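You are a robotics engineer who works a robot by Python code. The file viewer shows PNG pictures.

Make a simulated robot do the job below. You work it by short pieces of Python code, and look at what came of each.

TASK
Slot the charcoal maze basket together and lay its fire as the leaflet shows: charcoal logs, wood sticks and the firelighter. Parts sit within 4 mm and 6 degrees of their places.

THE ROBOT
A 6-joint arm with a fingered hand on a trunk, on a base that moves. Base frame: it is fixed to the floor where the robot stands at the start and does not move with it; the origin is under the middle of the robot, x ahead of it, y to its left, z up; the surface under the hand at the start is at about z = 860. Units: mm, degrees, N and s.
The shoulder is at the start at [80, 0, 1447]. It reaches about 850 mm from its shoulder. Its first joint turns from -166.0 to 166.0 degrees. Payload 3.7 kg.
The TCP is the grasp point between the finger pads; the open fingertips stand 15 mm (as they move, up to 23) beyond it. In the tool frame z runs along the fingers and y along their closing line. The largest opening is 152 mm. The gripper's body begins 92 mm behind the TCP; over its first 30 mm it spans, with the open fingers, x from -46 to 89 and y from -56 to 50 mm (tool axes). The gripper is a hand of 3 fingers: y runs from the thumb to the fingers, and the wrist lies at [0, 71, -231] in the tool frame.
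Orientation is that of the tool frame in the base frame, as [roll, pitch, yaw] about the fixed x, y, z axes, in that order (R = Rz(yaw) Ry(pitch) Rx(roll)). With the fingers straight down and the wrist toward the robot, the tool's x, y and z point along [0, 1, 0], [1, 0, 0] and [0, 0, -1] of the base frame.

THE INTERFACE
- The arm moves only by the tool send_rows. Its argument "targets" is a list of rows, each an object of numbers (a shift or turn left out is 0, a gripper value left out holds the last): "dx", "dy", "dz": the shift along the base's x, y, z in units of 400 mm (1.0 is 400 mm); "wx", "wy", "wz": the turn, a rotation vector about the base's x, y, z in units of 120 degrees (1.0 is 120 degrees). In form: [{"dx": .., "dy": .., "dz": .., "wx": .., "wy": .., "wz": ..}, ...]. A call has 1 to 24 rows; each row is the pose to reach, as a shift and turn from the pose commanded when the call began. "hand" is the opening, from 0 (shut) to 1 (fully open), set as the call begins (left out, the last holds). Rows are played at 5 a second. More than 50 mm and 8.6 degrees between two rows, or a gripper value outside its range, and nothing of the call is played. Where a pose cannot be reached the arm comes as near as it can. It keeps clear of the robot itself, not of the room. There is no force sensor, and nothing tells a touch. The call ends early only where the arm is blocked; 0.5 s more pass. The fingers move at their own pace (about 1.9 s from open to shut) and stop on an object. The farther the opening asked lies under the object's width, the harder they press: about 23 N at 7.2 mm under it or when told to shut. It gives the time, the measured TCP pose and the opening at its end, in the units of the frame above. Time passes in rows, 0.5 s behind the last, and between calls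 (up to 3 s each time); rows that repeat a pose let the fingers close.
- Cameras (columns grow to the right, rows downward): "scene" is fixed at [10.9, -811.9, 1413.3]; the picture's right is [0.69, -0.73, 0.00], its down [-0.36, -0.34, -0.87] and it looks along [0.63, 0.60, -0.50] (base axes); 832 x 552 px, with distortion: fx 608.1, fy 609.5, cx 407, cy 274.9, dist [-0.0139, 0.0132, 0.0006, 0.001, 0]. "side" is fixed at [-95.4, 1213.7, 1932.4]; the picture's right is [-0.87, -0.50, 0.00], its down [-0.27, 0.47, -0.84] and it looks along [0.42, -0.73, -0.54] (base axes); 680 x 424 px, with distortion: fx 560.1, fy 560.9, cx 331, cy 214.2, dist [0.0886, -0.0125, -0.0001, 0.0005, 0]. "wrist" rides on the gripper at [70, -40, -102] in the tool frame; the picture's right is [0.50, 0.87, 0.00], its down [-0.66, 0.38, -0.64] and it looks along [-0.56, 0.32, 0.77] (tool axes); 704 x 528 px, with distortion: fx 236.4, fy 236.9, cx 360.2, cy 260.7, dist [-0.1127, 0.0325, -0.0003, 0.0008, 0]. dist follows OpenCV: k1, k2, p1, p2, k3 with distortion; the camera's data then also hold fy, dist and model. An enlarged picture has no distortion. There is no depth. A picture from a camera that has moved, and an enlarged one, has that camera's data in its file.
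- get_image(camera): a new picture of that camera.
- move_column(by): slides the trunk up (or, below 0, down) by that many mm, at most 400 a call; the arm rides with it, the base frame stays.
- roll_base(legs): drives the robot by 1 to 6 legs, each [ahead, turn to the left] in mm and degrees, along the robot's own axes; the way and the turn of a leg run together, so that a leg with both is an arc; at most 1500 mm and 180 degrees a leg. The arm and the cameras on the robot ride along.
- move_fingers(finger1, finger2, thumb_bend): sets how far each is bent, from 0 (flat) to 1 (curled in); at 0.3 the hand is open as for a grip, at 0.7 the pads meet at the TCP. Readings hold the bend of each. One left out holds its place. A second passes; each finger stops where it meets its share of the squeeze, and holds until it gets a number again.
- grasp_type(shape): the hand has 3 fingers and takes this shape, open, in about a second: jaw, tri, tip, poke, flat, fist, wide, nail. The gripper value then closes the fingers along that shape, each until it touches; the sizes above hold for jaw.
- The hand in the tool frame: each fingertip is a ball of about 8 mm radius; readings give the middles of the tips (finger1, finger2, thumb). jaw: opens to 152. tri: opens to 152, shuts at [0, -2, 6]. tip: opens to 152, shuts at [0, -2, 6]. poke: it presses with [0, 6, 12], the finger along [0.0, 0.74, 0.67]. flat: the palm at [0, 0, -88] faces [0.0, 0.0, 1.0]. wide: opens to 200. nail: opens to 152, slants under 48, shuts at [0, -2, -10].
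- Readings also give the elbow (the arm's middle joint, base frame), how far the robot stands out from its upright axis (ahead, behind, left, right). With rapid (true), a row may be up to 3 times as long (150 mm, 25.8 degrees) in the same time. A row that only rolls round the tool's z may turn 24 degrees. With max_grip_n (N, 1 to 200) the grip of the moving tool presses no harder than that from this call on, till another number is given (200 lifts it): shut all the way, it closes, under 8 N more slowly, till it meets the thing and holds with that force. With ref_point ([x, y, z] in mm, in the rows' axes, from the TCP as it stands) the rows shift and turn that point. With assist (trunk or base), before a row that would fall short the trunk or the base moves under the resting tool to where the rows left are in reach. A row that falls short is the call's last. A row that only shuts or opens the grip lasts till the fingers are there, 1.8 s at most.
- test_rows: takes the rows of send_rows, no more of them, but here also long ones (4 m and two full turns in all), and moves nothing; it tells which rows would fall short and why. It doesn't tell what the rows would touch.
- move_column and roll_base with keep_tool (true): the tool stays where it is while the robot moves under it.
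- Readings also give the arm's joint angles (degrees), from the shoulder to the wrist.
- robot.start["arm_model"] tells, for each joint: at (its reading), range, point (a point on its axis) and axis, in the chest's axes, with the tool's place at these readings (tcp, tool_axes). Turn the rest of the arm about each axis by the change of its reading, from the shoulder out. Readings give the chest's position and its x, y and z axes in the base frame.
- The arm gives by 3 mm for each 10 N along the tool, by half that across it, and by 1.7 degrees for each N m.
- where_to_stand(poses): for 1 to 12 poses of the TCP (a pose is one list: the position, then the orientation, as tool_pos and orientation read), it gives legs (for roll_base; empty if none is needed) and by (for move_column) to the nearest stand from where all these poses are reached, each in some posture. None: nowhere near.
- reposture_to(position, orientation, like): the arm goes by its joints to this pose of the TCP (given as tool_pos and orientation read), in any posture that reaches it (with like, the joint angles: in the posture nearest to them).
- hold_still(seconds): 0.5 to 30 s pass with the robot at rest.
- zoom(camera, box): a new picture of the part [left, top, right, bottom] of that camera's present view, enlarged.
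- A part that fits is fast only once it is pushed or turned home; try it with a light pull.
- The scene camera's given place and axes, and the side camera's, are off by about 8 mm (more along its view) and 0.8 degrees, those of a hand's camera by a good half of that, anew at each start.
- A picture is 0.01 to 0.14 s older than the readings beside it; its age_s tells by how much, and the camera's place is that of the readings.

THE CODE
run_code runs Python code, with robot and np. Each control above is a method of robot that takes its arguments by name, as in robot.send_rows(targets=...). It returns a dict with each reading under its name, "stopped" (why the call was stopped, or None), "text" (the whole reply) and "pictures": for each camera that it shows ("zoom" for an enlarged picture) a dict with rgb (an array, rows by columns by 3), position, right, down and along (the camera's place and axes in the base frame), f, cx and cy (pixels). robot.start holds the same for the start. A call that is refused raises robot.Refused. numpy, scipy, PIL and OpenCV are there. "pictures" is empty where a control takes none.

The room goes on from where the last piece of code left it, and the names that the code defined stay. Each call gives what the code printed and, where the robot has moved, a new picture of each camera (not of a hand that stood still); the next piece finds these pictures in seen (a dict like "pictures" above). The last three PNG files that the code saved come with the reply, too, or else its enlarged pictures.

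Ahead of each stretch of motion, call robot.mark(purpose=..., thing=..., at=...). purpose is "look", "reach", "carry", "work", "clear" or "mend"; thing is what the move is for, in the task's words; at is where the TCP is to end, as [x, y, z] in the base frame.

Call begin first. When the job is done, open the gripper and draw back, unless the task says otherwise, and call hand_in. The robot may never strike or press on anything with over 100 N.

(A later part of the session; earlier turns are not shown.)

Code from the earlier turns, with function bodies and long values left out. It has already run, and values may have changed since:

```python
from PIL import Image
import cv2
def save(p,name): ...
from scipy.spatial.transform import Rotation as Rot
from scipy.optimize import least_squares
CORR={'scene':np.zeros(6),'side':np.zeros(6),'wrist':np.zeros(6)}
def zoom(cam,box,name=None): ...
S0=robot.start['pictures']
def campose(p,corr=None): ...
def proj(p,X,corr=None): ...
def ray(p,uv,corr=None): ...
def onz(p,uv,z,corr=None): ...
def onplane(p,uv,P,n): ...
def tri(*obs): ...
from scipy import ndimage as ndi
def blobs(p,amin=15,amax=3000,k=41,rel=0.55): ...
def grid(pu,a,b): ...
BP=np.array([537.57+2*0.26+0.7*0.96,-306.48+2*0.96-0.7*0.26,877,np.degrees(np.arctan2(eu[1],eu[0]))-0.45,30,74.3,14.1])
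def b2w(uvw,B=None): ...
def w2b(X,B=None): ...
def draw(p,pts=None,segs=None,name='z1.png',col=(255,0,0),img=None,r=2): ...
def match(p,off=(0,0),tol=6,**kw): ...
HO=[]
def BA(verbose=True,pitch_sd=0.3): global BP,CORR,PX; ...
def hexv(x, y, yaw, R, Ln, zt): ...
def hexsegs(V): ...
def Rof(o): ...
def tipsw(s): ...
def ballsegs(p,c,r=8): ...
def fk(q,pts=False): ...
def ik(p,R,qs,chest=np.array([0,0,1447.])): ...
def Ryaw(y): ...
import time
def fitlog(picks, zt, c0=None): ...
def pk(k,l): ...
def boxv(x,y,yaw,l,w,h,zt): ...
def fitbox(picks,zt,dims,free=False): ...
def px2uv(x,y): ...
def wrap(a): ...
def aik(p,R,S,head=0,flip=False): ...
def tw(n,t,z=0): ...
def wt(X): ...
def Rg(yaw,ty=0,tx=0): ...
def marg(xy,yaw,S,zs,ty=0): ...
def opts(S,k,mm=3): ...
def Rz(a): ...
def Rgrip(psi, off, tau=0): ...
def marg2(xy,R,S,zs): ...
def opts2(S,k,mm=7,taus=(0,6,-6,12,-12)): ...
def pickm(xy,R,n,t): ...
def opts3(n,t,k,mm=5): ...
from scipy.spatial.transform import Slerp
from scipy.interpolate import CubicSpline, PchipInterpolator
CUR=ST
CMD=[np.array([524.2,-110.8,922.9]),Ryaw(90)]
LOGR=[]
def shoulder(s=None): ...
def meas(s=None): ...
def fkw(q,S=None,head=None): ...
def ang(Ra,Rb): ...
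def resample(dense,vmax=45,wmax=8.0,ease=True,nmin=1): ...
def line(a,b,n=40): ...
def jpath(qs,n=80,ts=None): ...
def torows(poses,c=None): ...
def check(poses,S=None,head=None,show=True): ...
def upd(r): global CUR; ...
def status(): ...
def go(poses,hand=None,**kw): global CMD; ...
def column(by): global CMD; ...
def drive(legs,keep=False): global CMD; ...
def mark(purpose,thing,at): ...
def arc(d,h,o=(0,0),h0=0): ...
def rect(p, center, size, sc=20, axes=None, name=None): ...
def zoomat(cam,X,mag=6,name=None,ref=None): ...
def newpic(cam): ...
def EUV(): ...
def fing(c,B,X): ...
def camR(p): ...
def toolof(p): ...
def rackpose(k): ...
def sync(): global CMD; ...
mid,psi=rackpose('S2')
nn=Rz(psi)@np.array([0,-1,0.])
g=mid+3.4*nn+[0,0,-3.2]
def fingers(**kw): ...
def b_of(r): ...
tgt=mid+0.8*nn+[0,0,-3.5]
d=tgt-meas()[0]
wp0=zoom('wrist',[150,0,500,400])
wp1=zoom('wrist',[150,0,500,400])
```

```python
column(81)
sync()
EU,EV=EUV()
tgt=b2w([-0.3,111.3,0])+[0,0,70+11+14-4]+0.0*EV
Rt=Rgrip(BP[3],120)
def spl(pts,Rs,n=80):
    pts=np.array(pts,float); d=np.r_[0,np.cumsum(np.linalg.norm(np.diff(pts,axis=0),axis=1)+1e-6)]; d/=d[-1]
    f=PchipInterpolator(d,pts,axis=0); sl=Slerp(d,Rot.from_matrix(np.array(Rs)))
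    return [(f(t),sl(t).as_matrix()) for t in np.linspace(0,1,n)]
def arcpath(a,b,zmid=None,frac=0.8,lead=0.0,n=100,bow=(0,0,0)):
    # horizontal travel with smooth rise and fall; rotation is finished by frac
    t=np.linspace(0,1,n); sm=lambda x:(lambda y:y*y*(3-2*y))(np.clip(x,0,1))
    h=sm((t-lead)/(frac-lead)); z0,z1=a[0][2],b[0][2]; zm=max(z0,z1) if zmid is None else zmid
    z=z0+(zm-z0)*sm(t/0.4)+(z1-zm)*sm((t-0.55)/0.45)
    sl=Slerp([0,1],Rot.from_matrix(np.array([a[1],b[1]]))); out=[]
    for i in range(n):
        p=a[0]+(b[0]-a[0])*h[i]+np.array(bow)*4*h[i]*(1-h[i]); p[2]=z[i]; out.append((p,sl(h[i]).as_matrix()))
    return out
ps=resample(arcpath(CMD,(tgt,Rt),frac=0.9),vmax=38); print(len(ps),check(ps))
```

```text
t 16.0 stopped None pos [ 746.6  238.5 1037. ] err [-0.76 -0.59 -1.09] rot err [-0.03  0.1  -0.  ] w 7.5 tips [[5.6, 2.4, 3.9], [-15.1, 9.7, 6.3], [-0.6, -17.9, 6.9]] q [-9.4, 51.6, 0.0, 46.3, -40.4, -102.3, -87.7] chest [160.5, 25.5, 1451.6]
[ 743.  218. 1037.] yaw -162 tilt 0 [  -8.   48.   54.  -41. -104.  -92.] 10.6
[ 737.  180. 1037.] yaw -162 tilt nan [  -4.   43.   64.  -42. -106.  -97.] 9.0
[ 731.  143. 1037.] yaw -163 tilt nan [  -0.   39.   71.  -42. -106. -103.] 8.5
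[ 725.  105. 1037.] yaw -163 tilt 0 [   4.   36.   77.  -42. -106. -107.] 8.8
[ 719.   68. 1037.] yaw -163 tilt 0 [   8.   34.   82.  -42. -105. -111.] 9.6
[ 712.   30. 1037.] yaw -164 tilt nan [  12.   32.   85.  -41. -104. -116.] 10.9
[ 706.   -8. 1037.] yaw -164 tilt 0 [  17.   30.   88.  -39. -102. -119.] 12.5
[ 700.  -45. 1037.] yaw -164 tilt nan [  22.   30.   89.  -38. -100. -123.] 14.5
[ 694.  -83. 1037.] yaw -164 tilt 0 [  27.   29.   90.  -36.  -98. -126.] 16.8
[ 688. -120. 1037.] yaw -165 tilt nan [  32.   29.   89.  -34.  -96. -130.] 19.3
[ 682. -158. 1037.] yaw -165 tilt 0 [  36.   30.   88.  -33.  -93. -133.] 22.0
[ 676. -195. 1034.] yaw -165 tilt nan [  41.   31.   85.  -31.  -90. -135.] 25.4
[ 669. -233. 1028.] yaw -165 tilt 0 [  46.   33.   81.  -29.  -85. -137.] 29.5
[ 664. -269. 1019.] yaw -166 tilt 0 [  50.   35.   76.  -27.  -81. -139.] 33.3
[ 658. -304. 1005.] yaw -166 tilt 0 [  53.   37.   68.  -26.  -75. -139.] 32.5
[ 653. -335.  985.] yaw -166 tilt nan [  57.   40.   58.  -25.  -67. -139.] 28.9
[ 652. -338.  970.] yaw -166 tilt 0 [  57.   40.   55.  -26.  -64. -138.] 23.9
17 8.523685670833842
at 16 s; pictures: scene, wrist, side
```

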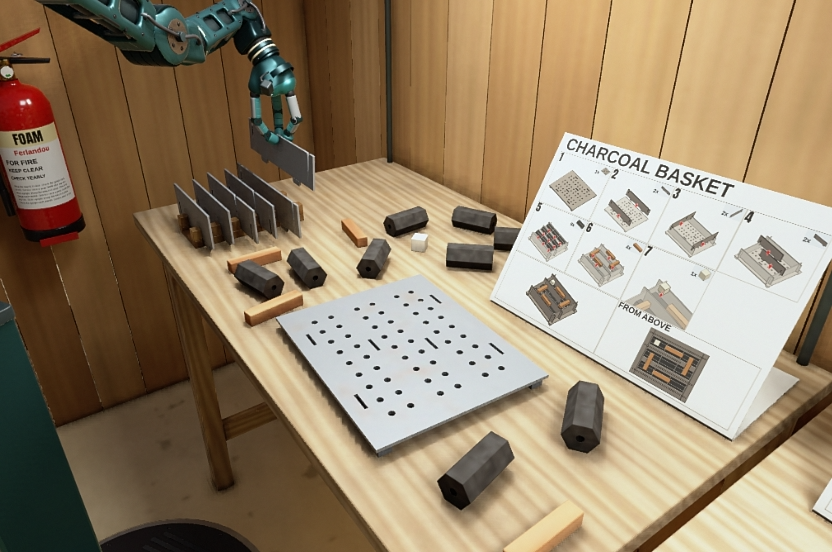

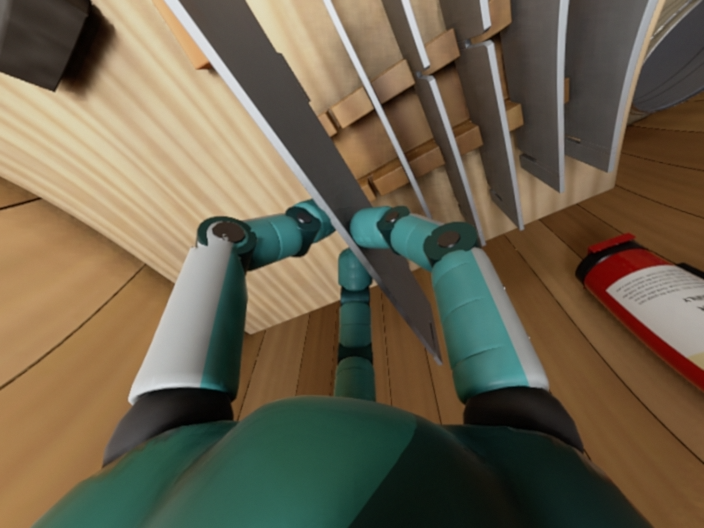

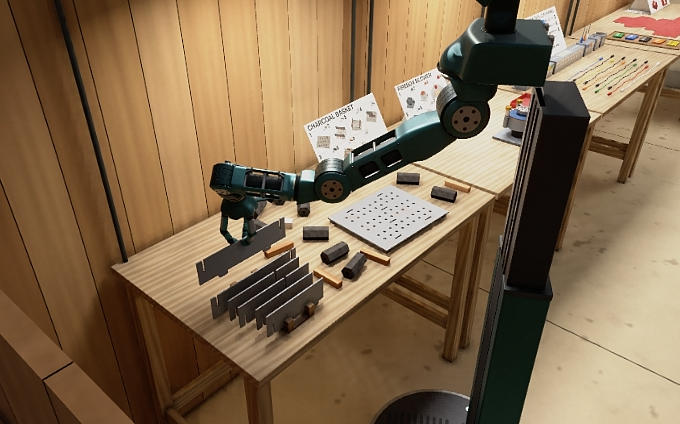

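```python
print('leaflet foot (u,v)',w2b(onz(S0['scene'],[(490,300),(733,438)],859)), 'top',tri((S0['scene'],(565,133)),(S0['side'],(304,124))))
DIM=dict(LS=157.0,US=137.0,LE=131.0,VS=111.4,VD=37.15,UT=80.2,H=70.0,TD=11.5,TL=15.1,SW=2.6,TH=2.0)
def outline(kind,D=None):
    D=D or DIM; H=D['H']; sw=D['SW']; 
    def tab(c): return [(c-D['TL'],0),(c-D['TL'],-D['TD']+4),(c-D['TL']+3,-D['TD']),(c+D['TL']-3,-D['TD']),(c+D['TL'],-D['TD']+4),(c+D['TL'],0)]
    def bslot(c): return [(c-sw-2,0),(c-sw,4),(c-sw,H/2+.5),(c+sw,H/2+.5),(c+sw,4),(c+sw+2,0)]
    def tslot(c): return [(c+sw+2,H),(c+sw,H-4),(c+sw,H/2-.5),(c-sw,H/2-.5),(c-sw,H-4),(c-sw-2,H)]
    if kind=='S': Lh=D['LS']; o=[(-Lh,0)]+tab(-D['UT'])+tab(D['UT'])+[(Lh,0),(Lh,H)]+tslot(D['US'])+tslot(-D['US'])+[(-Lh,H)]
    if kind=='E': Lh=D['LE']; o=[(-Lh,0)]+bslot(-D['VS'])+bslot(D['VS'])+[(Lh,0),(Lh,H)]+tslot(-D['VD'])+[(-Lh,H)]
    if kind=='D': o=[(-55.5,0)]+tab(-20.1)+bslot(D['US'])+[(D['LS'],0),(D['LS'],H),(-55.5,H)]
    return np.array(o,float)
def prism_edges(o,th):
    # polygon o in (x,z), ccw, extruded in y ; returns list (A,B,n1,n2)
    E=[]; n=len(o); N=[]
    for i in range(n):
        d=o[(i+1)%n]-o[i]; d/=np.linalg.norm(d); N.append(np.array([d[1],0,-d[0]]))
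    for i in range(n):
        a,b=o[i],o[(i+1)%n]
        for s in (-1,1): E.append((np.array([a[0],s*th,a[1]]),np.array([b[0],s*th,b[1]]),N[i],np.array([0,s,0.])))
        E.append((np.array([a[0],-th,a[1]]),np.array([a[0],th,a[1]]),N[i],N[i-1]))
    return E
def plate_edges(kind,D=None): return prism_edges(outline(kind,D),(D or DIM)['TH'])
def Tmat(x): return Rot.from_euler('xyz',x[3:6],degrees=True).as_matrix(),np.array(x[:3])
def vis_segs(p,E,x):
    R,t=Tmat(x); o,_=campose(p); oc=(o-t)@R; out=[]
    for A,B,n1,n2 in E:
        v=oc-(A+B)/2
        if v@n1>0 or v@n2>0: out.append(np.array([A@R.T+t,B@R.T+t]))
    return out
def samples(p,E,x,step=9,minlen=3.0,sil=False):
    R,t=Tmat(x); o,Rc=campose(p); oc=(o-t)@R; P=[];Dd=[];I=[]
    H,W=p['rgb'].shape[:2]
    for ie,(A,B,n1,n2) in enumerate(E):
        Ln=np.linalg.norm(B-A)
        if Ln<minlen: continue
        v=oc-(A+B)/2; v/=np.linalg.norm(v); f1,f2=v@n1,v@n2
        if max(f1,f2)<0.08: continue
        if sil and min(f1,f2)>0: continue
        m=max(2,int(Ln/0.7)); tt=np.linspace(min(.3,1.0/Ln),1-min(.3,1.0/Ln),m); Q=A+tt[:,None]*(B-A); Wp=Q@R.T+t
        q=proj(p,Wp); ok=((Wp-o)@Rc[:,2]>10)&(q[:,0]>12)&(q[:,0]<W-12)&(q[:,1]>12)&(q[:,1]<H-12)
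        last=None
        for j in np.nonzero(ok)[0]:
            if last is None or np.linalg.norm(q[j]-last)>step:
                P.append(Q[j]);Dd.append((B-A)/Ln);I.append((ie,tt[j]));last=q[j]
    return np.array(P).reshape(-1,3),np.array(Dd).reshape(-1,3),I
def lum(p):
    if 'g' not in p: p['g']=cv2.GaussianBlur(np.sqrt(p['rgb'].astype(np.float32)+4),(0,0),0.9)
    return p['g']
def search(p,q,nv,rng,thr=0.12):
    g=lum(p); s=np.arange(-rng-1,rng+1.01,0.5); tv=np.c_[-nv[:,1],nv[:,0]]; prof=0
    for k in (-2,0,2):
        pts=(q[:,None,:]+s[None,:,None]*nv[:,None,:]+k*tv[:,None,:]).astype(np.float32)
        prof=prof+cv2.remap(g,pts[...,0],pts[...,1],cv2.INTER_LINEAR,borderMode=cv2.BORDER_REPLICATE)/3
    d=np.linalg.norm(prof[:,2:]-prof[:,:-2],axis=2)/np.sqrt(3); sc=s[1:-1]
    pk=np.zeros_like(d,bool); pk[:,1:-1]=(d[:,1:-1]>=d[:,2:])&(d[:,1:-1]>d[:,:-2])
    w=np.where(pk,np.minimum(d,0.6)+0.1*d,0)*np.exp(-0.5*(sc/(0.7*rng))**2); j=np.clip(w.argmax(1),1,len(sc)-2); i=np.arange(len(q))
    a,b,c=d[i,j-1],d[i,j],d[i,j+1]; off=sc[j]+0.25*np.clip((a-c)/(a-2*b+c-1e-9),-1,1)
    return off,(b>thr)&(w[i,j]>0)
def edgefit(pics,Ef,x0,free=None,rngs=(8,5,3,2.5),prior=None,verbose=True,sil=False,occ=None,fs=0.6):
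    x=np.array(x0,float); free=list(range(len(x))) if free is None else free
    for rng in rngs:
        obs=[]; E=Ef(x); R,t=Tmat(x)
        for p in pics:
            P,Dd,I=samples(p,E,x,sil=sil)
            if len(P)==0: continue
            Wp=P@R.T+t; q=proj(p,Wp); tq=proj(p,Wp+0.2*Dd@R.T)-q; tq/=np.linalg.norm(tq,axis=1,keepdims=True); nv=np.c_[tq[:,1],-tq[:,0]]
            off,ok=search(p,q,nv,rng)
            if occ is not None: ok&=~occ(p,Wp)
            ie=np.array([i[0] for i in I]); tt=np.array([i[1] for i in I])
            obs.append((p,ie[ok],tt[ok],(q+off[:,None]*nv)[ok],nv[ok],len(P)))
        def res(z,split=False):
            y=x.copy(); y[free]=z; R,t=Tmat(y); E=Ef(y) if len(y)>6 else E0; A=np.array([e[0] for e in E]);B=np.array([e[1] for e in E]); r=[]
            for p,ie,tt,q,nv,_ in obs: r.append(((proj(p,(A[ie]+tt[:,None]*(B[ie]-A[ie]))@R.T+t)-q)*nv).sum(1))
            if split: return r
            if prior is not None: r.append(prior(y))
            return np.concatenate(r)
        E0=E
        s=least_squares(res,x[free],loss='cauchy',f_scale=max(fs,rng/5)); x[free]=s.x
    if verbose:
        rs=res(s.x,True); sd=np.sqrt(np.diag(np.linalg.pinv(s.jac.T@s.jac)))
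        print('fit',x,'sd',sd,[(o[0]['cam'][:2],o[5],int((np.abs(r)<1).sum()),round(float(np.median(np.abs(r))),2) if len(r) else None) for o,r in zip(obs,rs)])
    return x
def fit_pts(obs,x0):
    s=least_squares(lambda x:np.concatenate([proj(p,Tmat(x)[0]@np.array(P,float)+x[:3])-np.array(q) for p,P,q in obs]),x0); print('pts',s.x,np.abs(s.fun).max().round(1)); return s.x
def show(pics,E,x,name='z1.png',cols=2,sc=1):
    ims=[cv2.resize(draw(p,None,vis_segs(p,E,x),name=None),None,fx=sc,fy=sc,interpolation=cv2.INTER_AREA) if sc!=1 else draw(p,None,vis_segs(p,E,x),name=None) for p in pics]; tile(ims,name,cols)
def tile(ims,name,cols=2):
    h=max(i.shape[0] for i in ims); w=max(i.shape[1] for i in ims); rows=(len(ims)+cols-1)//cols
    o=np.zeros((rows*h,cols*w,3),np.uint8)
    for k,i in enumerate(ims): o[(k//cols)*h:(k//cols)*h+i.shape[0],(k%cols)*w:(k%cols)*w+i.shape[1]]=i
    Image.fromarray(o).save(name)
tp,Rt_=meas(); x0=np.r_[tp+[0,0,3.7-70],0,0,psi]
pics=[zoomat('scene',tp+[0,0,-35]),zoomat('side',tp+[0,0,-35],5),zoom('wrist',[150,0,400,220]),zoom('wrist',[320,230,490,380])]
ES=plate_edges('S'); show(pics,ES,x0)
```

```text
leaflet foot (u,v) [[  55.81  208.39  -20.3 ]
 [-362.04  265.09  -20.3 ]] top (array([ 903.66, -337.84, 1127.91]), [3.4, 3.4])
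at 16 s; pictures: z1.png
```

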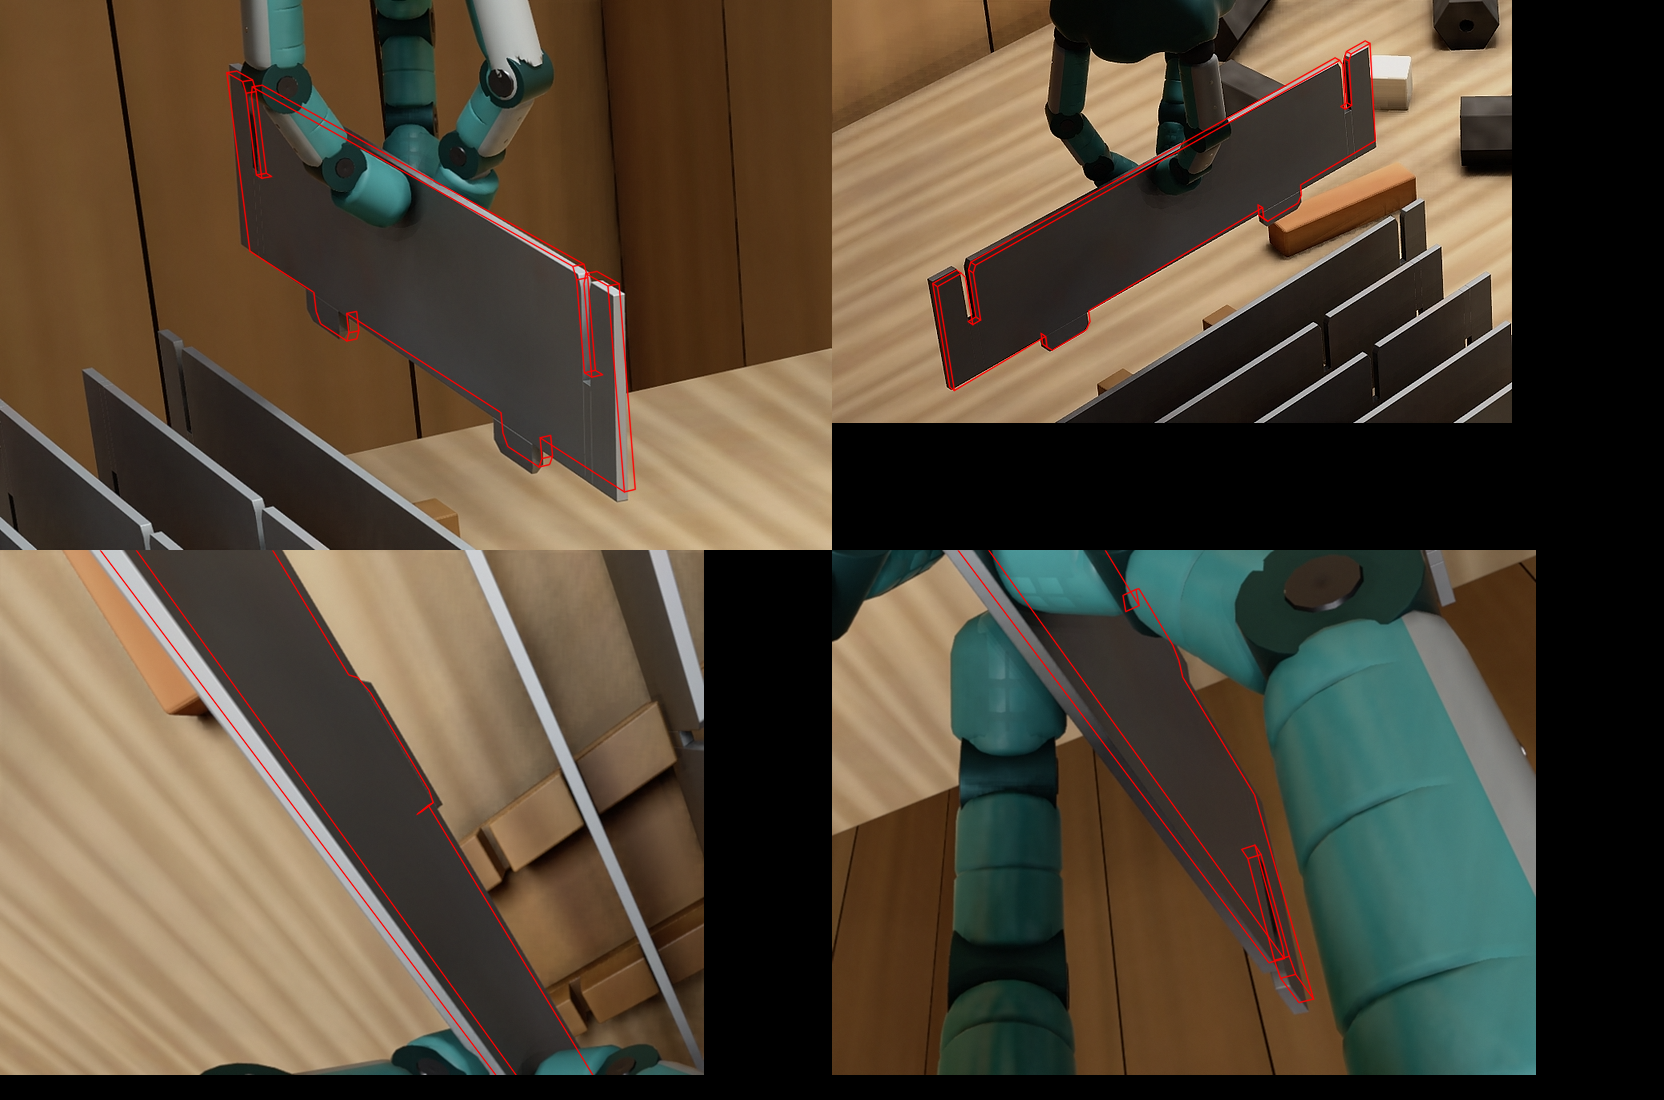

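```python
def grads(p,sig):
    k='gr%.1f'%sig
    if k not in p:
        g=lum(p); gx=cv2.Sobel(g,cv2.CV_32F,1,0)/8; gy=cv2.Sobel(g,cv2.CV_32F,0,1)/8
        xx,yy,xy=(gx*gx).mean(2),(gy*gy).mean(2),(gx*gy).mean(2); m=xx+yy
        w=np.minimum(np.sqrt(m),0.45)/(m+1e-6)
        p[k]=cv2.GaussianBlur(np.dstack([xx*w,yy*w,xy*w]),(0,0),sig)
    return p[k]
def coarse(pics,E,x0,sd,it=14,N=300,sil=False,occ=None,seed=0):
    rng=np.random.default_rng(seed); x0=np.array(x0,float); S=[]; R,t=Tmat(x0); sd=np.array(sd,float)
    for p in pics:
        P,Dd,I=samples(p,E,x0,step=12,sil=sil)
        if len(P)==0: continue
        Wp=P@R.T+t; q=proj(p,Wp); tq=proj(p,Wp+0.2*Dd@R.T)-q; tq/=np.linalg.norm(tq,axis=1,keepdims=True)
        ok=np.ones(len(P),bool) if occ is None else ~occ(p,Wp)
        if ok.sum(): S.append((p,P[ok],np.c_[tq[:,1],-tq[:,0]][ok]))
    mu=x0[:6].copy(); C=np.diag(sd**2+1e-10)
    for i in range(it):
        sig=[4,2.5,1.2][min(2,i*3//it)]; X=rng.multivariate_normal(mu,C,N); X[0]=mu
        Rs=Rot.from_euler('xyz',X[:,3:],degrees=True).as_matrix(); sc=0
        for p,P,nv in S:
            q=proj(p,np.einsum('nij,mj->nmi',Rs,P)+X[:,None,:3]).astype(np.float32)
            G=cv2.remap(grads(p,sig),q[...,0],q[...,1],cv2.INTER_LINEAR)
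            sc=sc+(G[...,0]*nv[:,0]**2+G[...,1]*nv[:,1]**2+2*G[...,2]*nv[:,0]*nv[:,1]-0.3*(G[...,0]+G[...,1])).sum(1)
        el=X[np.argsort(-sc)[:N//10]]; C=0.35*C+0.65*((el-mu).T@(el-mu)/len(el))+1e-10*np.eye(6); mu=el.mean(0)
    x=x0.copy(); x[:6]=mu; return x
t0=time.time()
x=coarse(pics,ES,x0,[1.5,1.5,1.5,3,.7,.7]); print(x,time.time()-t0)
x=edgefit(pics,lambda y:ES,x,rngs=(4,3,2.5)); print(time.time()-t0)
KS=['LS','US','UT','H','TD','TL','TH']
def EfD(y): return plate_edges('S',{**DIM,**dict(zip(KS,y[6:]))})
xd=edgefit(pics,EfD,np.r_[x,[DIM[k] for k in KS]],rngs=(3,2.5)); print(time.time()-t0)
show(pics,EfD(xd),xd)
```

```text
[745.78 241.56 969.93   3.14  -1.18  77.87] 1.5462703704833984
fit [745.88 241.63 969.95   3.07  -1.18  77.86] sd [0.07 0.11 0.07 0.05 0.03 0.01] [('sc', 292, 153, 0.72), ('si', 251, 189, 0.4), ('wr', 163, 138, 0.4), ('wr', 208, 163, 0.24)]
1.716151475906372
fit [746.13 241.87 969.32   2.92  -1.24  77.9  156.59 136.54  80.48  70.59  11.33  13.73   1.98] sd [0.06 0.09 0.14 0.05 0.03 0.01 0.13 0.12 0.19 0.15 0.23 0.2  0.02] [('sc', 293, 192, 0.45), ('si', 252, 185, 0.48), ('wr', 161, 144, 0.27), ('wr', 209, 165, 0.23)]
1.968970775604248
at 16 s; pictures: z1.png
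```

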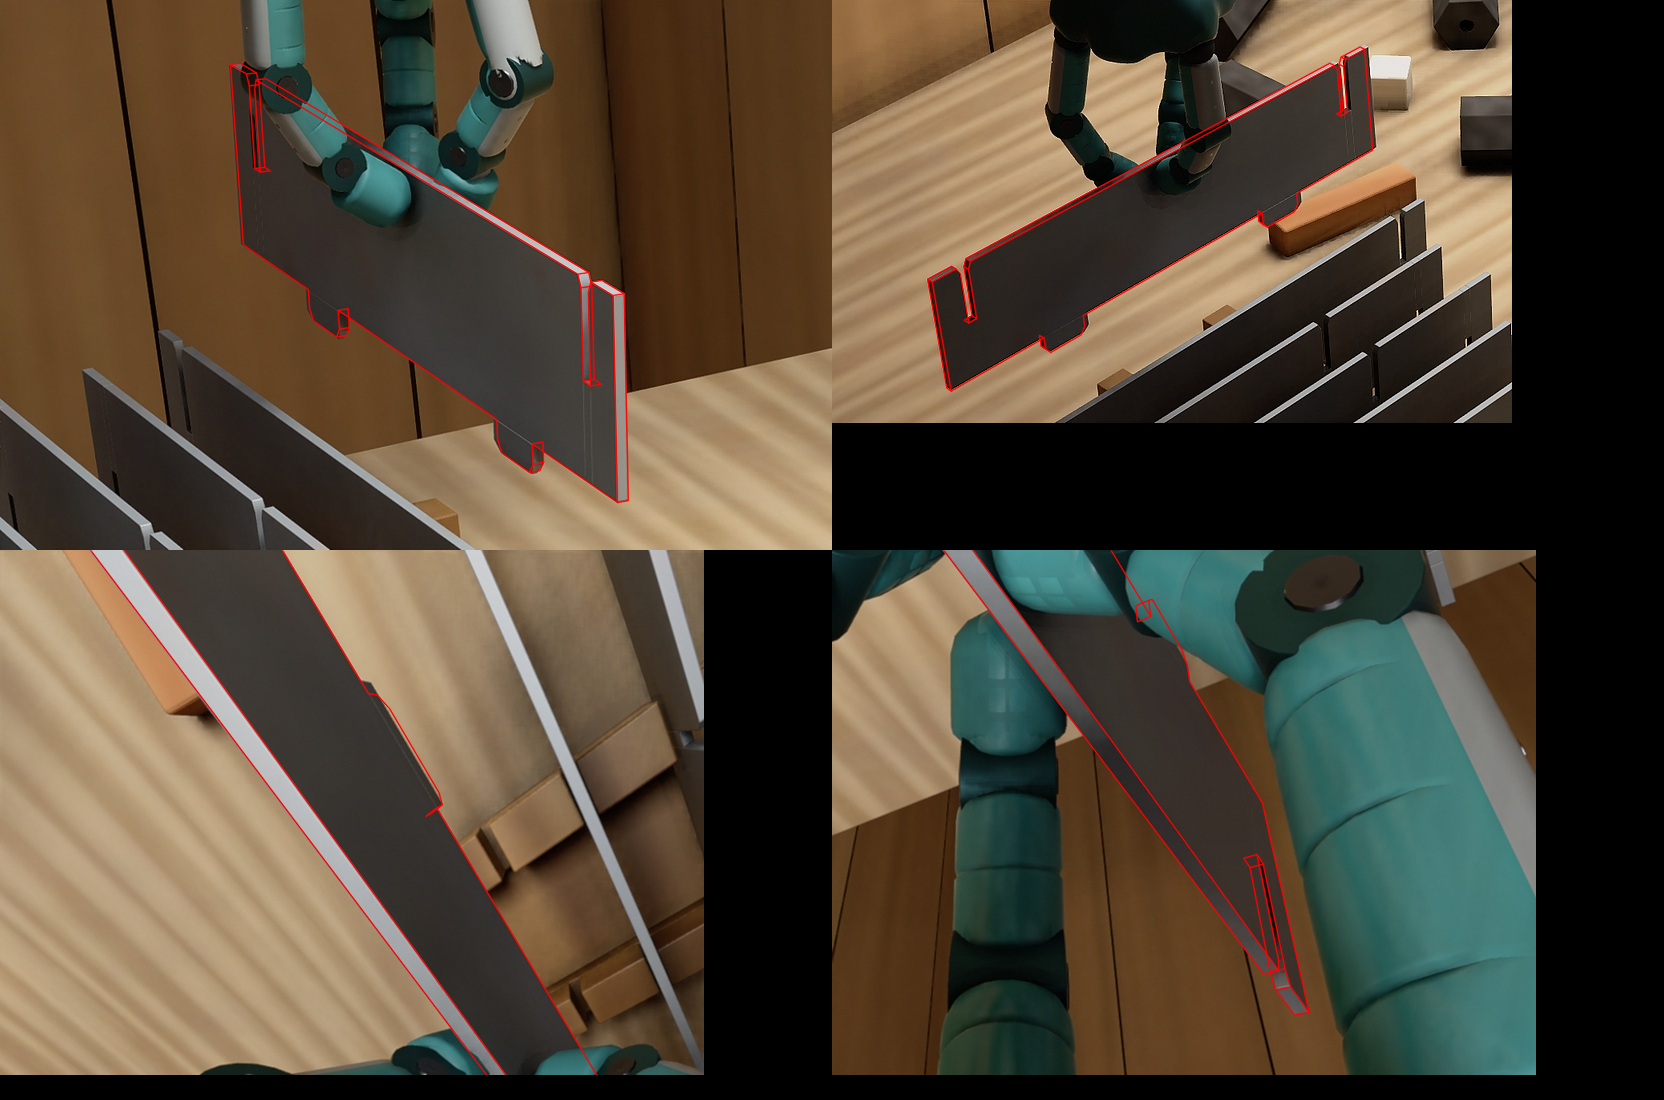

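```python
DIM.update(LS=156.7,US=136.7,H=70.4,TD=11.4,TL=14.6)
ES=plate_edges('S')
def inhand(x,p=None):
    tp,R=toolof(p) if p is not None else meas(); Rp,t=Tmat(x); return R.T@Rp,(t-tp)@R
def tcp_for(H,xt):
    Rp,t=Tmat(xt); R=Rp@H[0].T; return (t-R@H[1],R)
def part_pose(H,tcp):
    return np.r_[tcp[0]+tcp[1]@H[1],Rot.from_matrix(tcp[1]@H[0]).as_euler('xyz',degrees=True)]
Hh=inhand(xd[:6],pics[2]); print(Hh[1])
xt=np.r_[b2w([-0.3,111.4,11.4+9]),0,0,BP[3]]
tg=tcp_for(Hh,xt)
ps=resample(arcpath(CMD,tg,frac=0.88),vmax=36); print(len(ps),check(ps,show=False))
mark('carry','long side plate',tcp_for(Hh,np.r_[b2w([-0.3,111.4,0]),0,0,BP[3]])[0])
go(ps)
```

```text
[ 1.11  2.63 68.11]
18 8.613306089530198
t 20.4 stopped None pos [ 650.4 -338.9  969.5] err [-0.66 -1.02  1.64] rot err [0.32 0.07 0.03] w 7.2 tips [[5.6, 2.4, 3.9], [-15.1, 9.7, 6.3], [-0.6, -17.9, 6.9]] q [56.9, 37.4, 0.0, 59.3, -26.1, -62.5, -137.0] chest [158.9, 24.6, 1450.7]
at 20 s; pictures: scene, wrist, side
```

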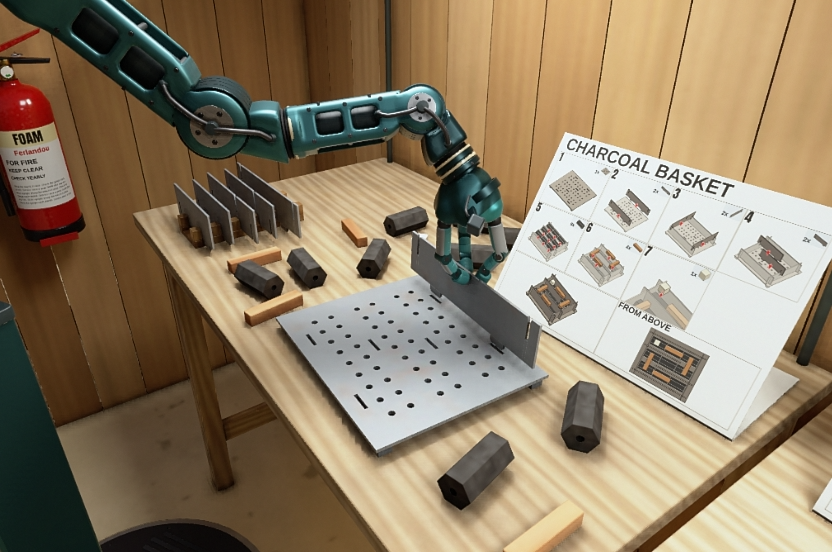

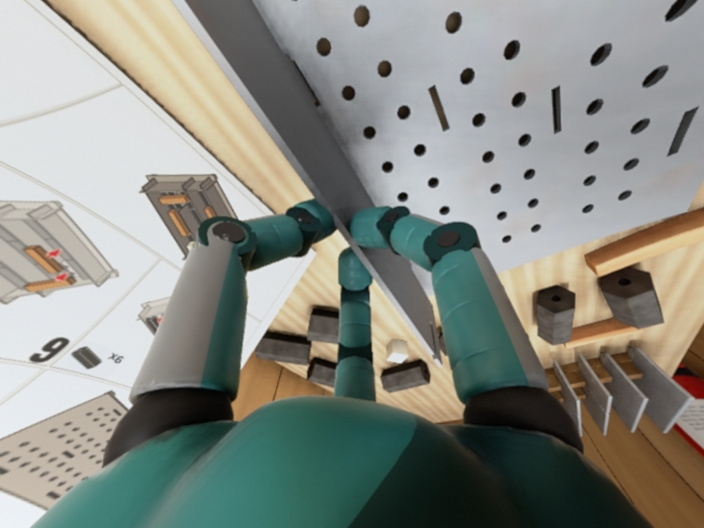

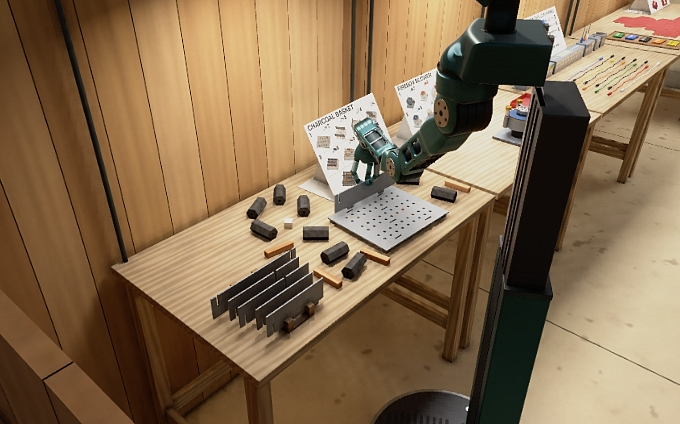

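```python
def campose(p,corr=None):
    c=(corr or CORR)[p['cam']]
    if corr is None and 'dc' in p: c=c+p['dc']
    if 'R0' not in p: p['R0']=camR(p)
    R=p['R0']
    return np.array(p['position'])+R@c[:3], R@Rot.from_rotvec(np.radians(c[3:])).as_matrix()
def holes_fit(p,tol=10):
    # edge-based centres: find each hole by sampling its rim
    G=b2w(grid(*BP[4:])); o,R=campose(p); H,W=p['rgb'].shape[:2]; out=[]
    g=p['rgb'].astype(np.float32).mean(2); t=np.linspace(0,2*np.pi,24,endpoint=False); ring=np.c_[np.cos(t),np.sin(t),0*t]
    for i,c in enumerate(G):
        if (c-o)@R[:,2]<20: continue
        q=proj(p,c+9*ring)
        if q[:,0].min()<0 or q[:,1].min()<0 or q[:,0].max()>W-1 or q[:,1].max()>H-1: continue
        im,X,Y=rect(p,c,(18,18),6,(np.array([1.,0,0]),np.array([0,1.,0]))); im=im.astype(float); gg=im.mean(2); rr=np.hypot(X[None],Y[:,None])
        outer=(rr>7.5)&(rr<9); A=np.c_[np.ones(outer.sum()),(X[None]+0*Y[:,None])[outer],(Y[:,None]+0*X[None])[outer]]
        co=np.linalg.lstsq(A,gg[outer],rcond=None)[0]; bg=co[0]+co[1]*X[None]+co[2]*Y[:,None]
        if (gg-bg)[outer].std()>0.06*co[0]+1: continue
        m=ndi.binary_fill_holes((gg<0.72*bg)&(rr<8)); a=m.sum()/36
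        if not 60<a<88: continue
        ys,xs=np.nonzero(m); cx,cy=X[xs].mean(),Y[ys].mean()
        if np.hypot(X[xs]-cx,Y[ys]-cy).max()>5.8: continue
        out.append((i,*proj(p,c+[cx,cy,0]),a))
    return np.array(out).reshape(-1,4)
def locwrist(pics,add=False):
    ms=[(p,holes_fit(p)) for p in pics]; ms=[(p,m) for p,m in ms if len(m)]; G=b2w(grid(*BP[4:]))
    if not ms: print('no holes'); return np.zeros(6)
    def f(d): return np.concatenate([((proj(p,G[m[:,0].astype(int)],{'wrist':CORR['wrist']+d})-m[:,1:3])/0.3).ravel() for p,m in ms]+[d/np.array([.7,.7,.7,.15,.15,.15])])
    s=least_squares(f,np.zeros(6),loss='soft_l1'); print('holes',[len(m) for p,m in ms],'dc',s.x,'rms px',round(0.3*np.sqrt((s.fun[:-6]**2).mean()),2))
    for p in pics: p['dc']=s.x
    if add: HO.extend(ms)
    return s.x
wp=[zoom('wrist',[150,0,400,190]),zoom('wrist',[320,230,490,380]),zoom('wrist',[330,0,660,250])]
locwrist(wp,add=True)
for p in wp: del p['dc']
BA(); locwrist(wp)
```

```text
holes [5, 29] dc [-1.82 -2.05 -1.3  -0.15 -0.03 -0.04] rms px 0.12
scene [-3.95  3.02  6.08  0.46  0.58  0.33] +- [1.13 2.54 1.79 0.03 0.06 0.03]
side [ -2.     4.6  -13.54   0.1   -0.02   0.21] +- [2.03 2.71 2.56 0.05 0.06 0.06]
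wrist [ 2.68  5.55  2.78 -0.4  -0.07  0.45] +- [0.28 1.86 2.26 0.07 0.07 0.07]
BP [ 544.83 -305.18  880.08   73.91   30.03   74.08   14.01] +- [0.4  0.36 2.95 0.06 0.03 0.1  0.02]
holes rms [0.07 0.1  0.12 0.15 0.09]
D1p [572.36 384.43 946.02] [0.3, 0.5, 1.4, 0.6]
D2p [611.39 375.98 946.18] [0.6, 0.6, 0.3, 0.6]
E1p [655.98 391.48 946.22] [0.4, 0.1, 0.9, 0.3]
E2p [695.24 383.08 946.05] [0.4, 0.1]
S1p [739.77 399.86 946.17] [0.4, 0.4]
S2p [778.82 391.66 946.12] [0.4, 0.6, 1.1, 0.7]
D1m [527.34 177.41 945.9 ] [0.1, 0.2]
D2m [566.42 169.63 946.15] [0.5, 0.8]
E1m [600.58 136.68 946.52] [0.8, 0.6]
E2m [639.37 127.6  946.47] [0.7, 1.1]
S1m [673.23  93.94 946.34] [0.8, 1.2]
S2m [712.67  85.93 946.09] [0.9, 1.4]
f1dip [ 705.29  235.03 1092.62] [0.5, 0.2]
f1pip [ 691.43  236.95 1125.86] [0.1, 0.0]
thdip [ 746.26  200.99 1097.81] [2.0, 0.6]
f1dip3 [ 707.19  236.22 1000.63] [0.5, 0.2]
thdip3 [ 747.82  202.67 1005.4 ] [0.6, 0.2]
N [[ 0.15  0.32 -0.08 -0.    0.04  0.06]
 [-0.03 -0.12  0.02 -0.03  0.   -0.02]
 [ 0.64 -0.18  0.1   0.02  0.07 -0.01]
 [-0.27  0.07 -0.03 -0.01 -0.06  0.01]]
holes [5, 29] dc [-0.02 -0.24 -0.03 -0.07  0.   -0.02] rms px 0.09
at 20 s; pictures: 095_zoom.png, 096_zoom.png, 097_zoom.png
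```

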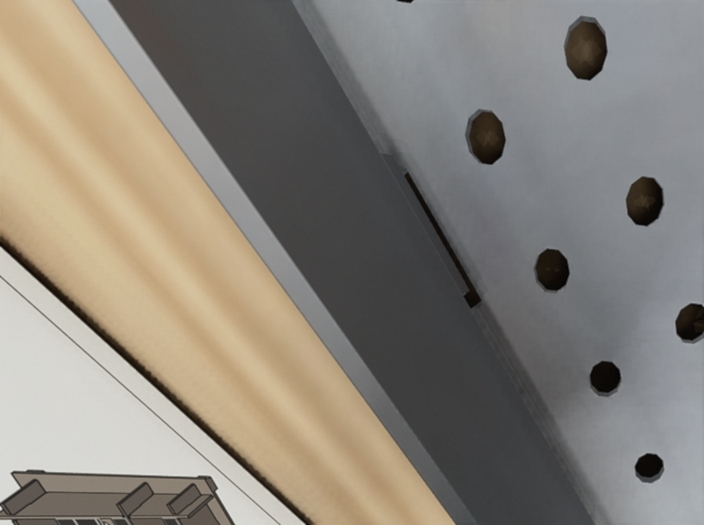

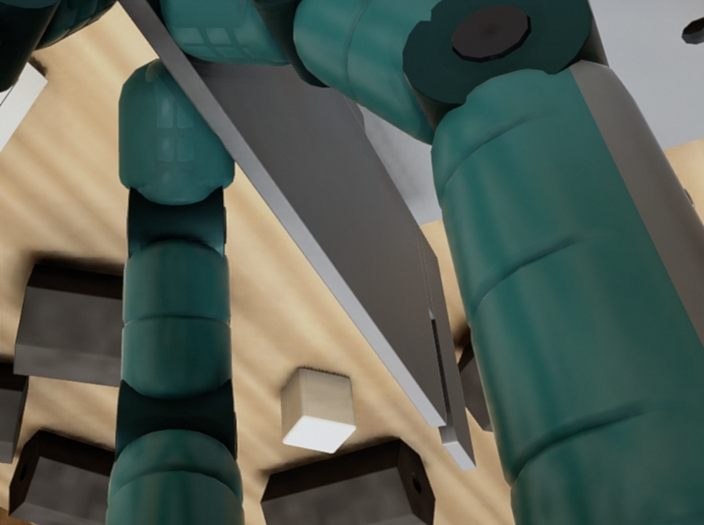

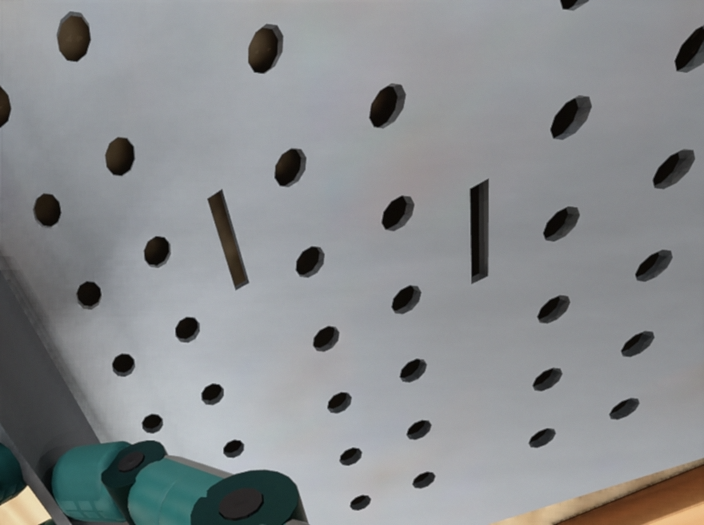

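```python
k=BP[4]/30.15
DIM.update(LS=156.1,US=136.1,LE=131.0,VS=1.5*BP[5],VD=0.5*BP[5],UT=80.0,H=70.05,TD=11.4,TL=14.6)
ES=plate_edges('S')
def relbase(x):
    R,t=Tmat(x); b=w2b(t); e=Rot.from_matrix(Rz(-BP[3])@R).as_euler('xyz',degrees=True); return np.r_[b,e]
def basepose(u,v,w,yaw=0): return np.r_[b2w([u,v,w]),0,0,BP[3]+yaw]
def ptsb(x,P): R,t=Tmat(x); return w2b(np.array(P,float)@R.T+t)
x0=part_pose(Hh,toolof(wp[0])); print(relbase(x0))
c=x0[:3]; EU,EV=EUV()
pics=[zoomat('scene',c+75*EU+[0,0,25]),zoomat('scene',c-75*EU+[0,0,25]),zoomat('side',c+[0,0,25])]+wp[:2]
x=coarse(pics,ES,x0,[1,1,1,1.5,.4,.4]); x=edgefit(pics,lambda y:ES,x,rngs=(4,3,2.5)); print(relbase(x))
print(ptsb(x,[(-80,0,-11.4),(80,0,-11.4)]))
x1=edgefit(pics[:2],lambda y:ES,x,rngs=(3,2.5)); print('scene only',relbase(x1))
xd=edgefit(pics,EfD,np.r_[x,[DIM[k] for k in KS]],rngs=(3,2.5)); print(relbase(xd[:6]))
show([pics[0],pics[1],pics[2],pics[3]],ES,x)
```

```text
[ -1.84 112.7   21.23   0.23  -0.14   0.07]
fit [ 649.87 -338.62  900.42    1.82   -1.58   74.03] sd [0.06 0.06 0.05 0.03 0.02 0.02] [('sc', 251, 158, 0.32), ('sc', 284, 234, 0.15), ('si', 227, 129, 0.41), ('wr', 155, 109, 0.19), ('wr', 210, 165, 0.32)]
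[ -3.02 110.19  20.33   1.82  -1.58   0.12]
[[-82.68 109.99   6.74]
 [ 77.26 109.67  11.15]]
fit [ 648.4  -339.58  901.63    1.66   -1.55   74.02] sd [0.66 0.51 0.51 0.07 0.05 0.05] [('sc', 252, 201, 0.19), ('sc', 284, 230, 0.19)]
scene only [ -4.35 109.04  21.54   1.66  -1.55   0.11]
fit [ 650.   -338.25  900.38    1.84   -1.42   73.9   156.92  137.05   80.11   70.03   10.94   15.13    2.03] sd [0.07 0.05 0.08 0.06 0.02 0.02 0.07 0.08 0.13 0.09 0.09 0.13 0.01] [('sc', 251, 208, 0.15), ('sc', 283, 252, 0.13), ('si', 230, 161, 0.29), ('wr', 157, 134, 0.17), ('wr', 208, 167, 0.18)]
[ -2.62 110.22  20.3    1.84  -1.42  -0.01]
at 20 s; pictures: z1.png
```

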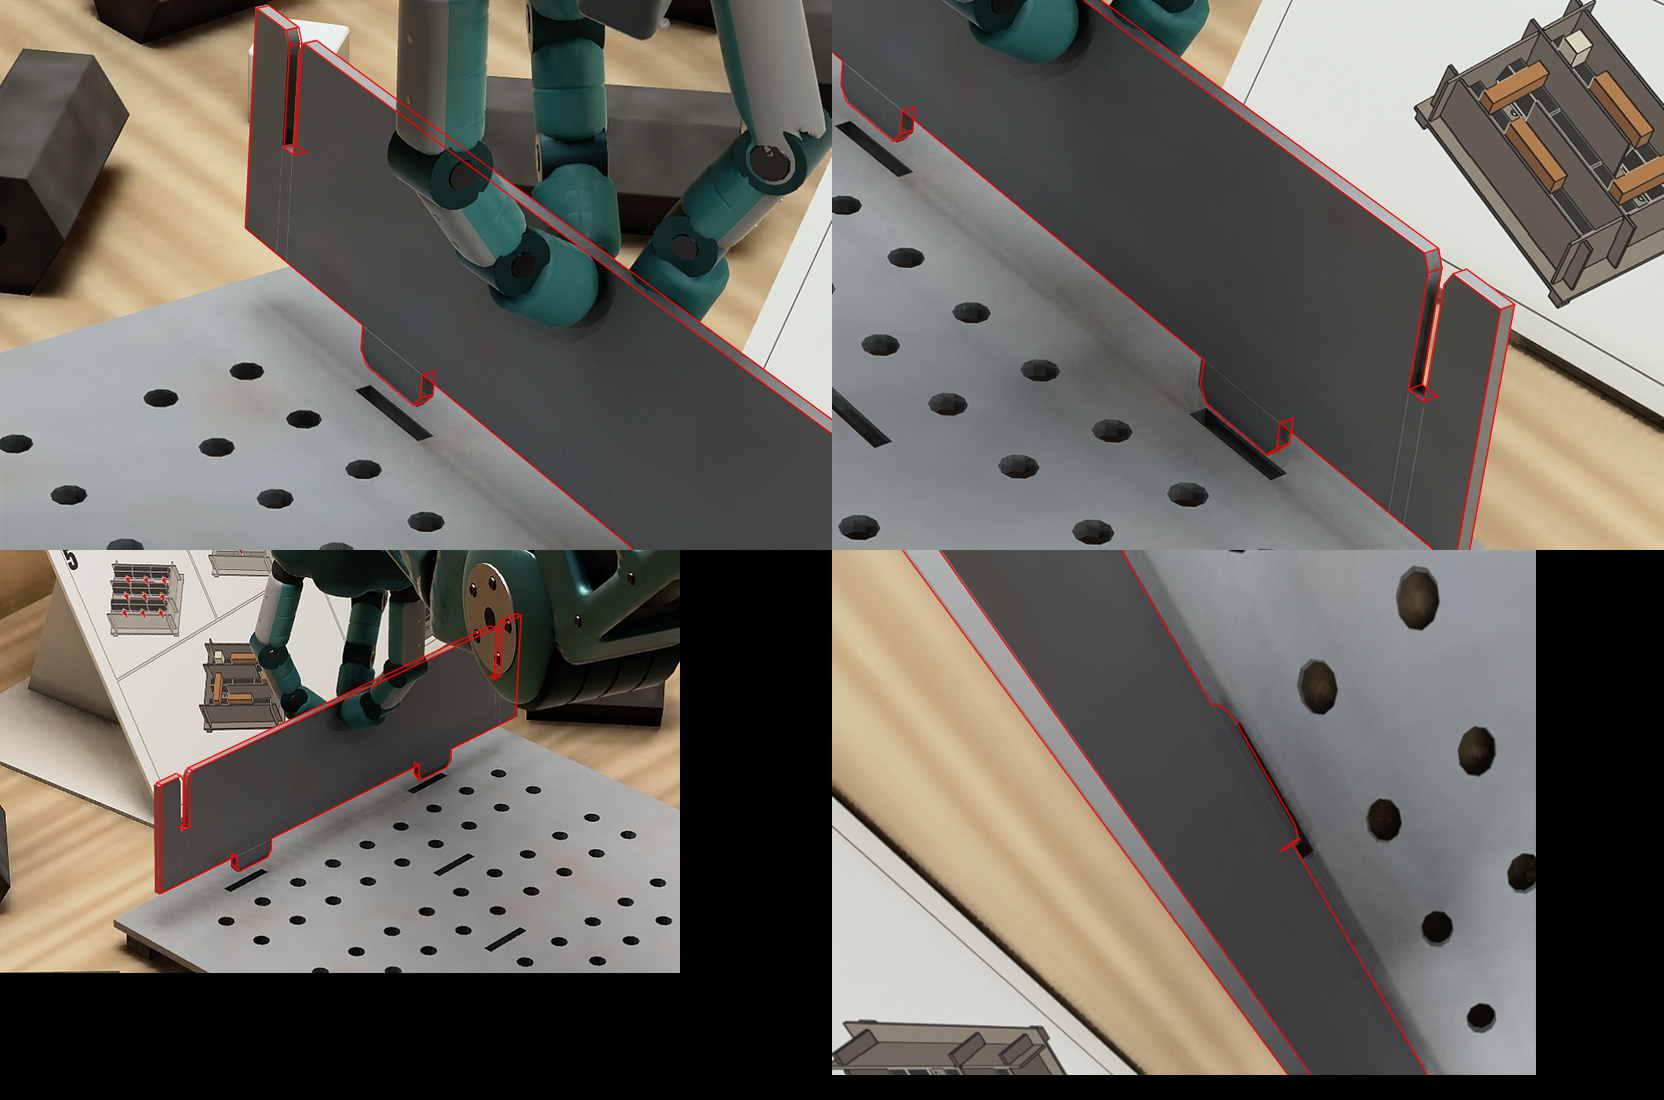

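```python
DIM.update(LS=157,US=137,UT=80,H=70,TD=11,TL=15,TH=2,VS=111.1,VD=37.05)
ES=plate_edges('S'); x=xd[:6].copy()
def rel_move(x,xt):
    # commanded tool pose that takes the part from pose x to pose xt
    R0,t0_=Tmat(x); R1,t1=Tmat(xt); dR=R1@R0.T
    return (t1+dR@(CMD[0]-t0_),dR@CMD[1])
def tgt_pose(u,v,w,roll=0,pitch=0,yaw=0,ref=(0,0,0)):
    R=Rz(BP[3])@Rot.from_euler('xyz',[roll,pitch,yaw],degrees=True).as_matrix()
    return np.r_[b2w([u,v,w])-R@np.array(ref,float),Rot.from_matrix(R).as_euler('xyz',degrees=True)]
ps=[rel_move(x,tgt_pose(-0.2,111.1,w,roll=1.5,ref=(0,0,-9))) for w in (7,4,2,0,-2,-4)]
mark('carry','long side plate',ps[-1][0]-[0,0,5])
go(ps)
def measure_plate(x0,E,wboxes,spots,sd=(1,1,1,1.5,.4,.4),name='z1.png',side=True,loc=None):
    global wp,pics
    wp=[zoom('wrist',b) for b in wboxes]; locwrist(wp+[zoom('wrist',b) for b in (loc or [])])
    R,t=Tmat(x0); pics=[zoomat('scene',R@np.array(s,float)+t) for s in spots]+([zoomat('side',R@np.mean(spots,0)+t)] if side else [])+wp
    x=coarse(pics,E,x0,sd); x=edgefit(pics,lambda y:E,x,rngs=(4,3,2.5)); print('rel base',relbase(x)); show(pics[:4] if len(pics)>4 else pics,E,x,name); return x
WB=[[150,0,400,190],[320,230,490,380]]; WL=[[330,0,660,250]]
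x=measure_plate(tgt_pose(-0.2,111.1,-4,roll=1.5,ref=(0,0,-9)),ES,WB,[(75,0,25),(-75,0,25)],loc=WL)
```

```text
t 21.9 stopped None pos [ 653.3 -335.2  954.3] err [ 0.42 -1.05  1.78] rot err [0.08 0.2  0.07] w 7.2 tips [[5.6, 2.4, 3.9], [-15.1, 9.7, 6.3], [-0.6, -17.9, 6.9]] q [55.7, 36.3, 0.0, 57.7, -29.0, -59.7, -134.0] chest [159.0, 25.0, 1450.7]
holes [5, 23] dc [ 0.77  0.29  0.06 -0.03 -0.02 -0.04] rms px 0.28
fit [ 651.61 -335.09  885.44    1.29   -0.08   73.99] sd [0.06 0.05 0.05 0.03 0.02 0.01] [('sc', 252, 193, 0.31), ('sc', 288, 249, 0.21), ('si', 231, 159, 0.32), ('wr', 156, 142, 0.36), ('wr', 210, 152, 0.29)]
rel base [  0.86 110.89   5.35   1.29  -0.08   0.08]
at 22 s; pictures: scene, wrist, side, z1.png
```

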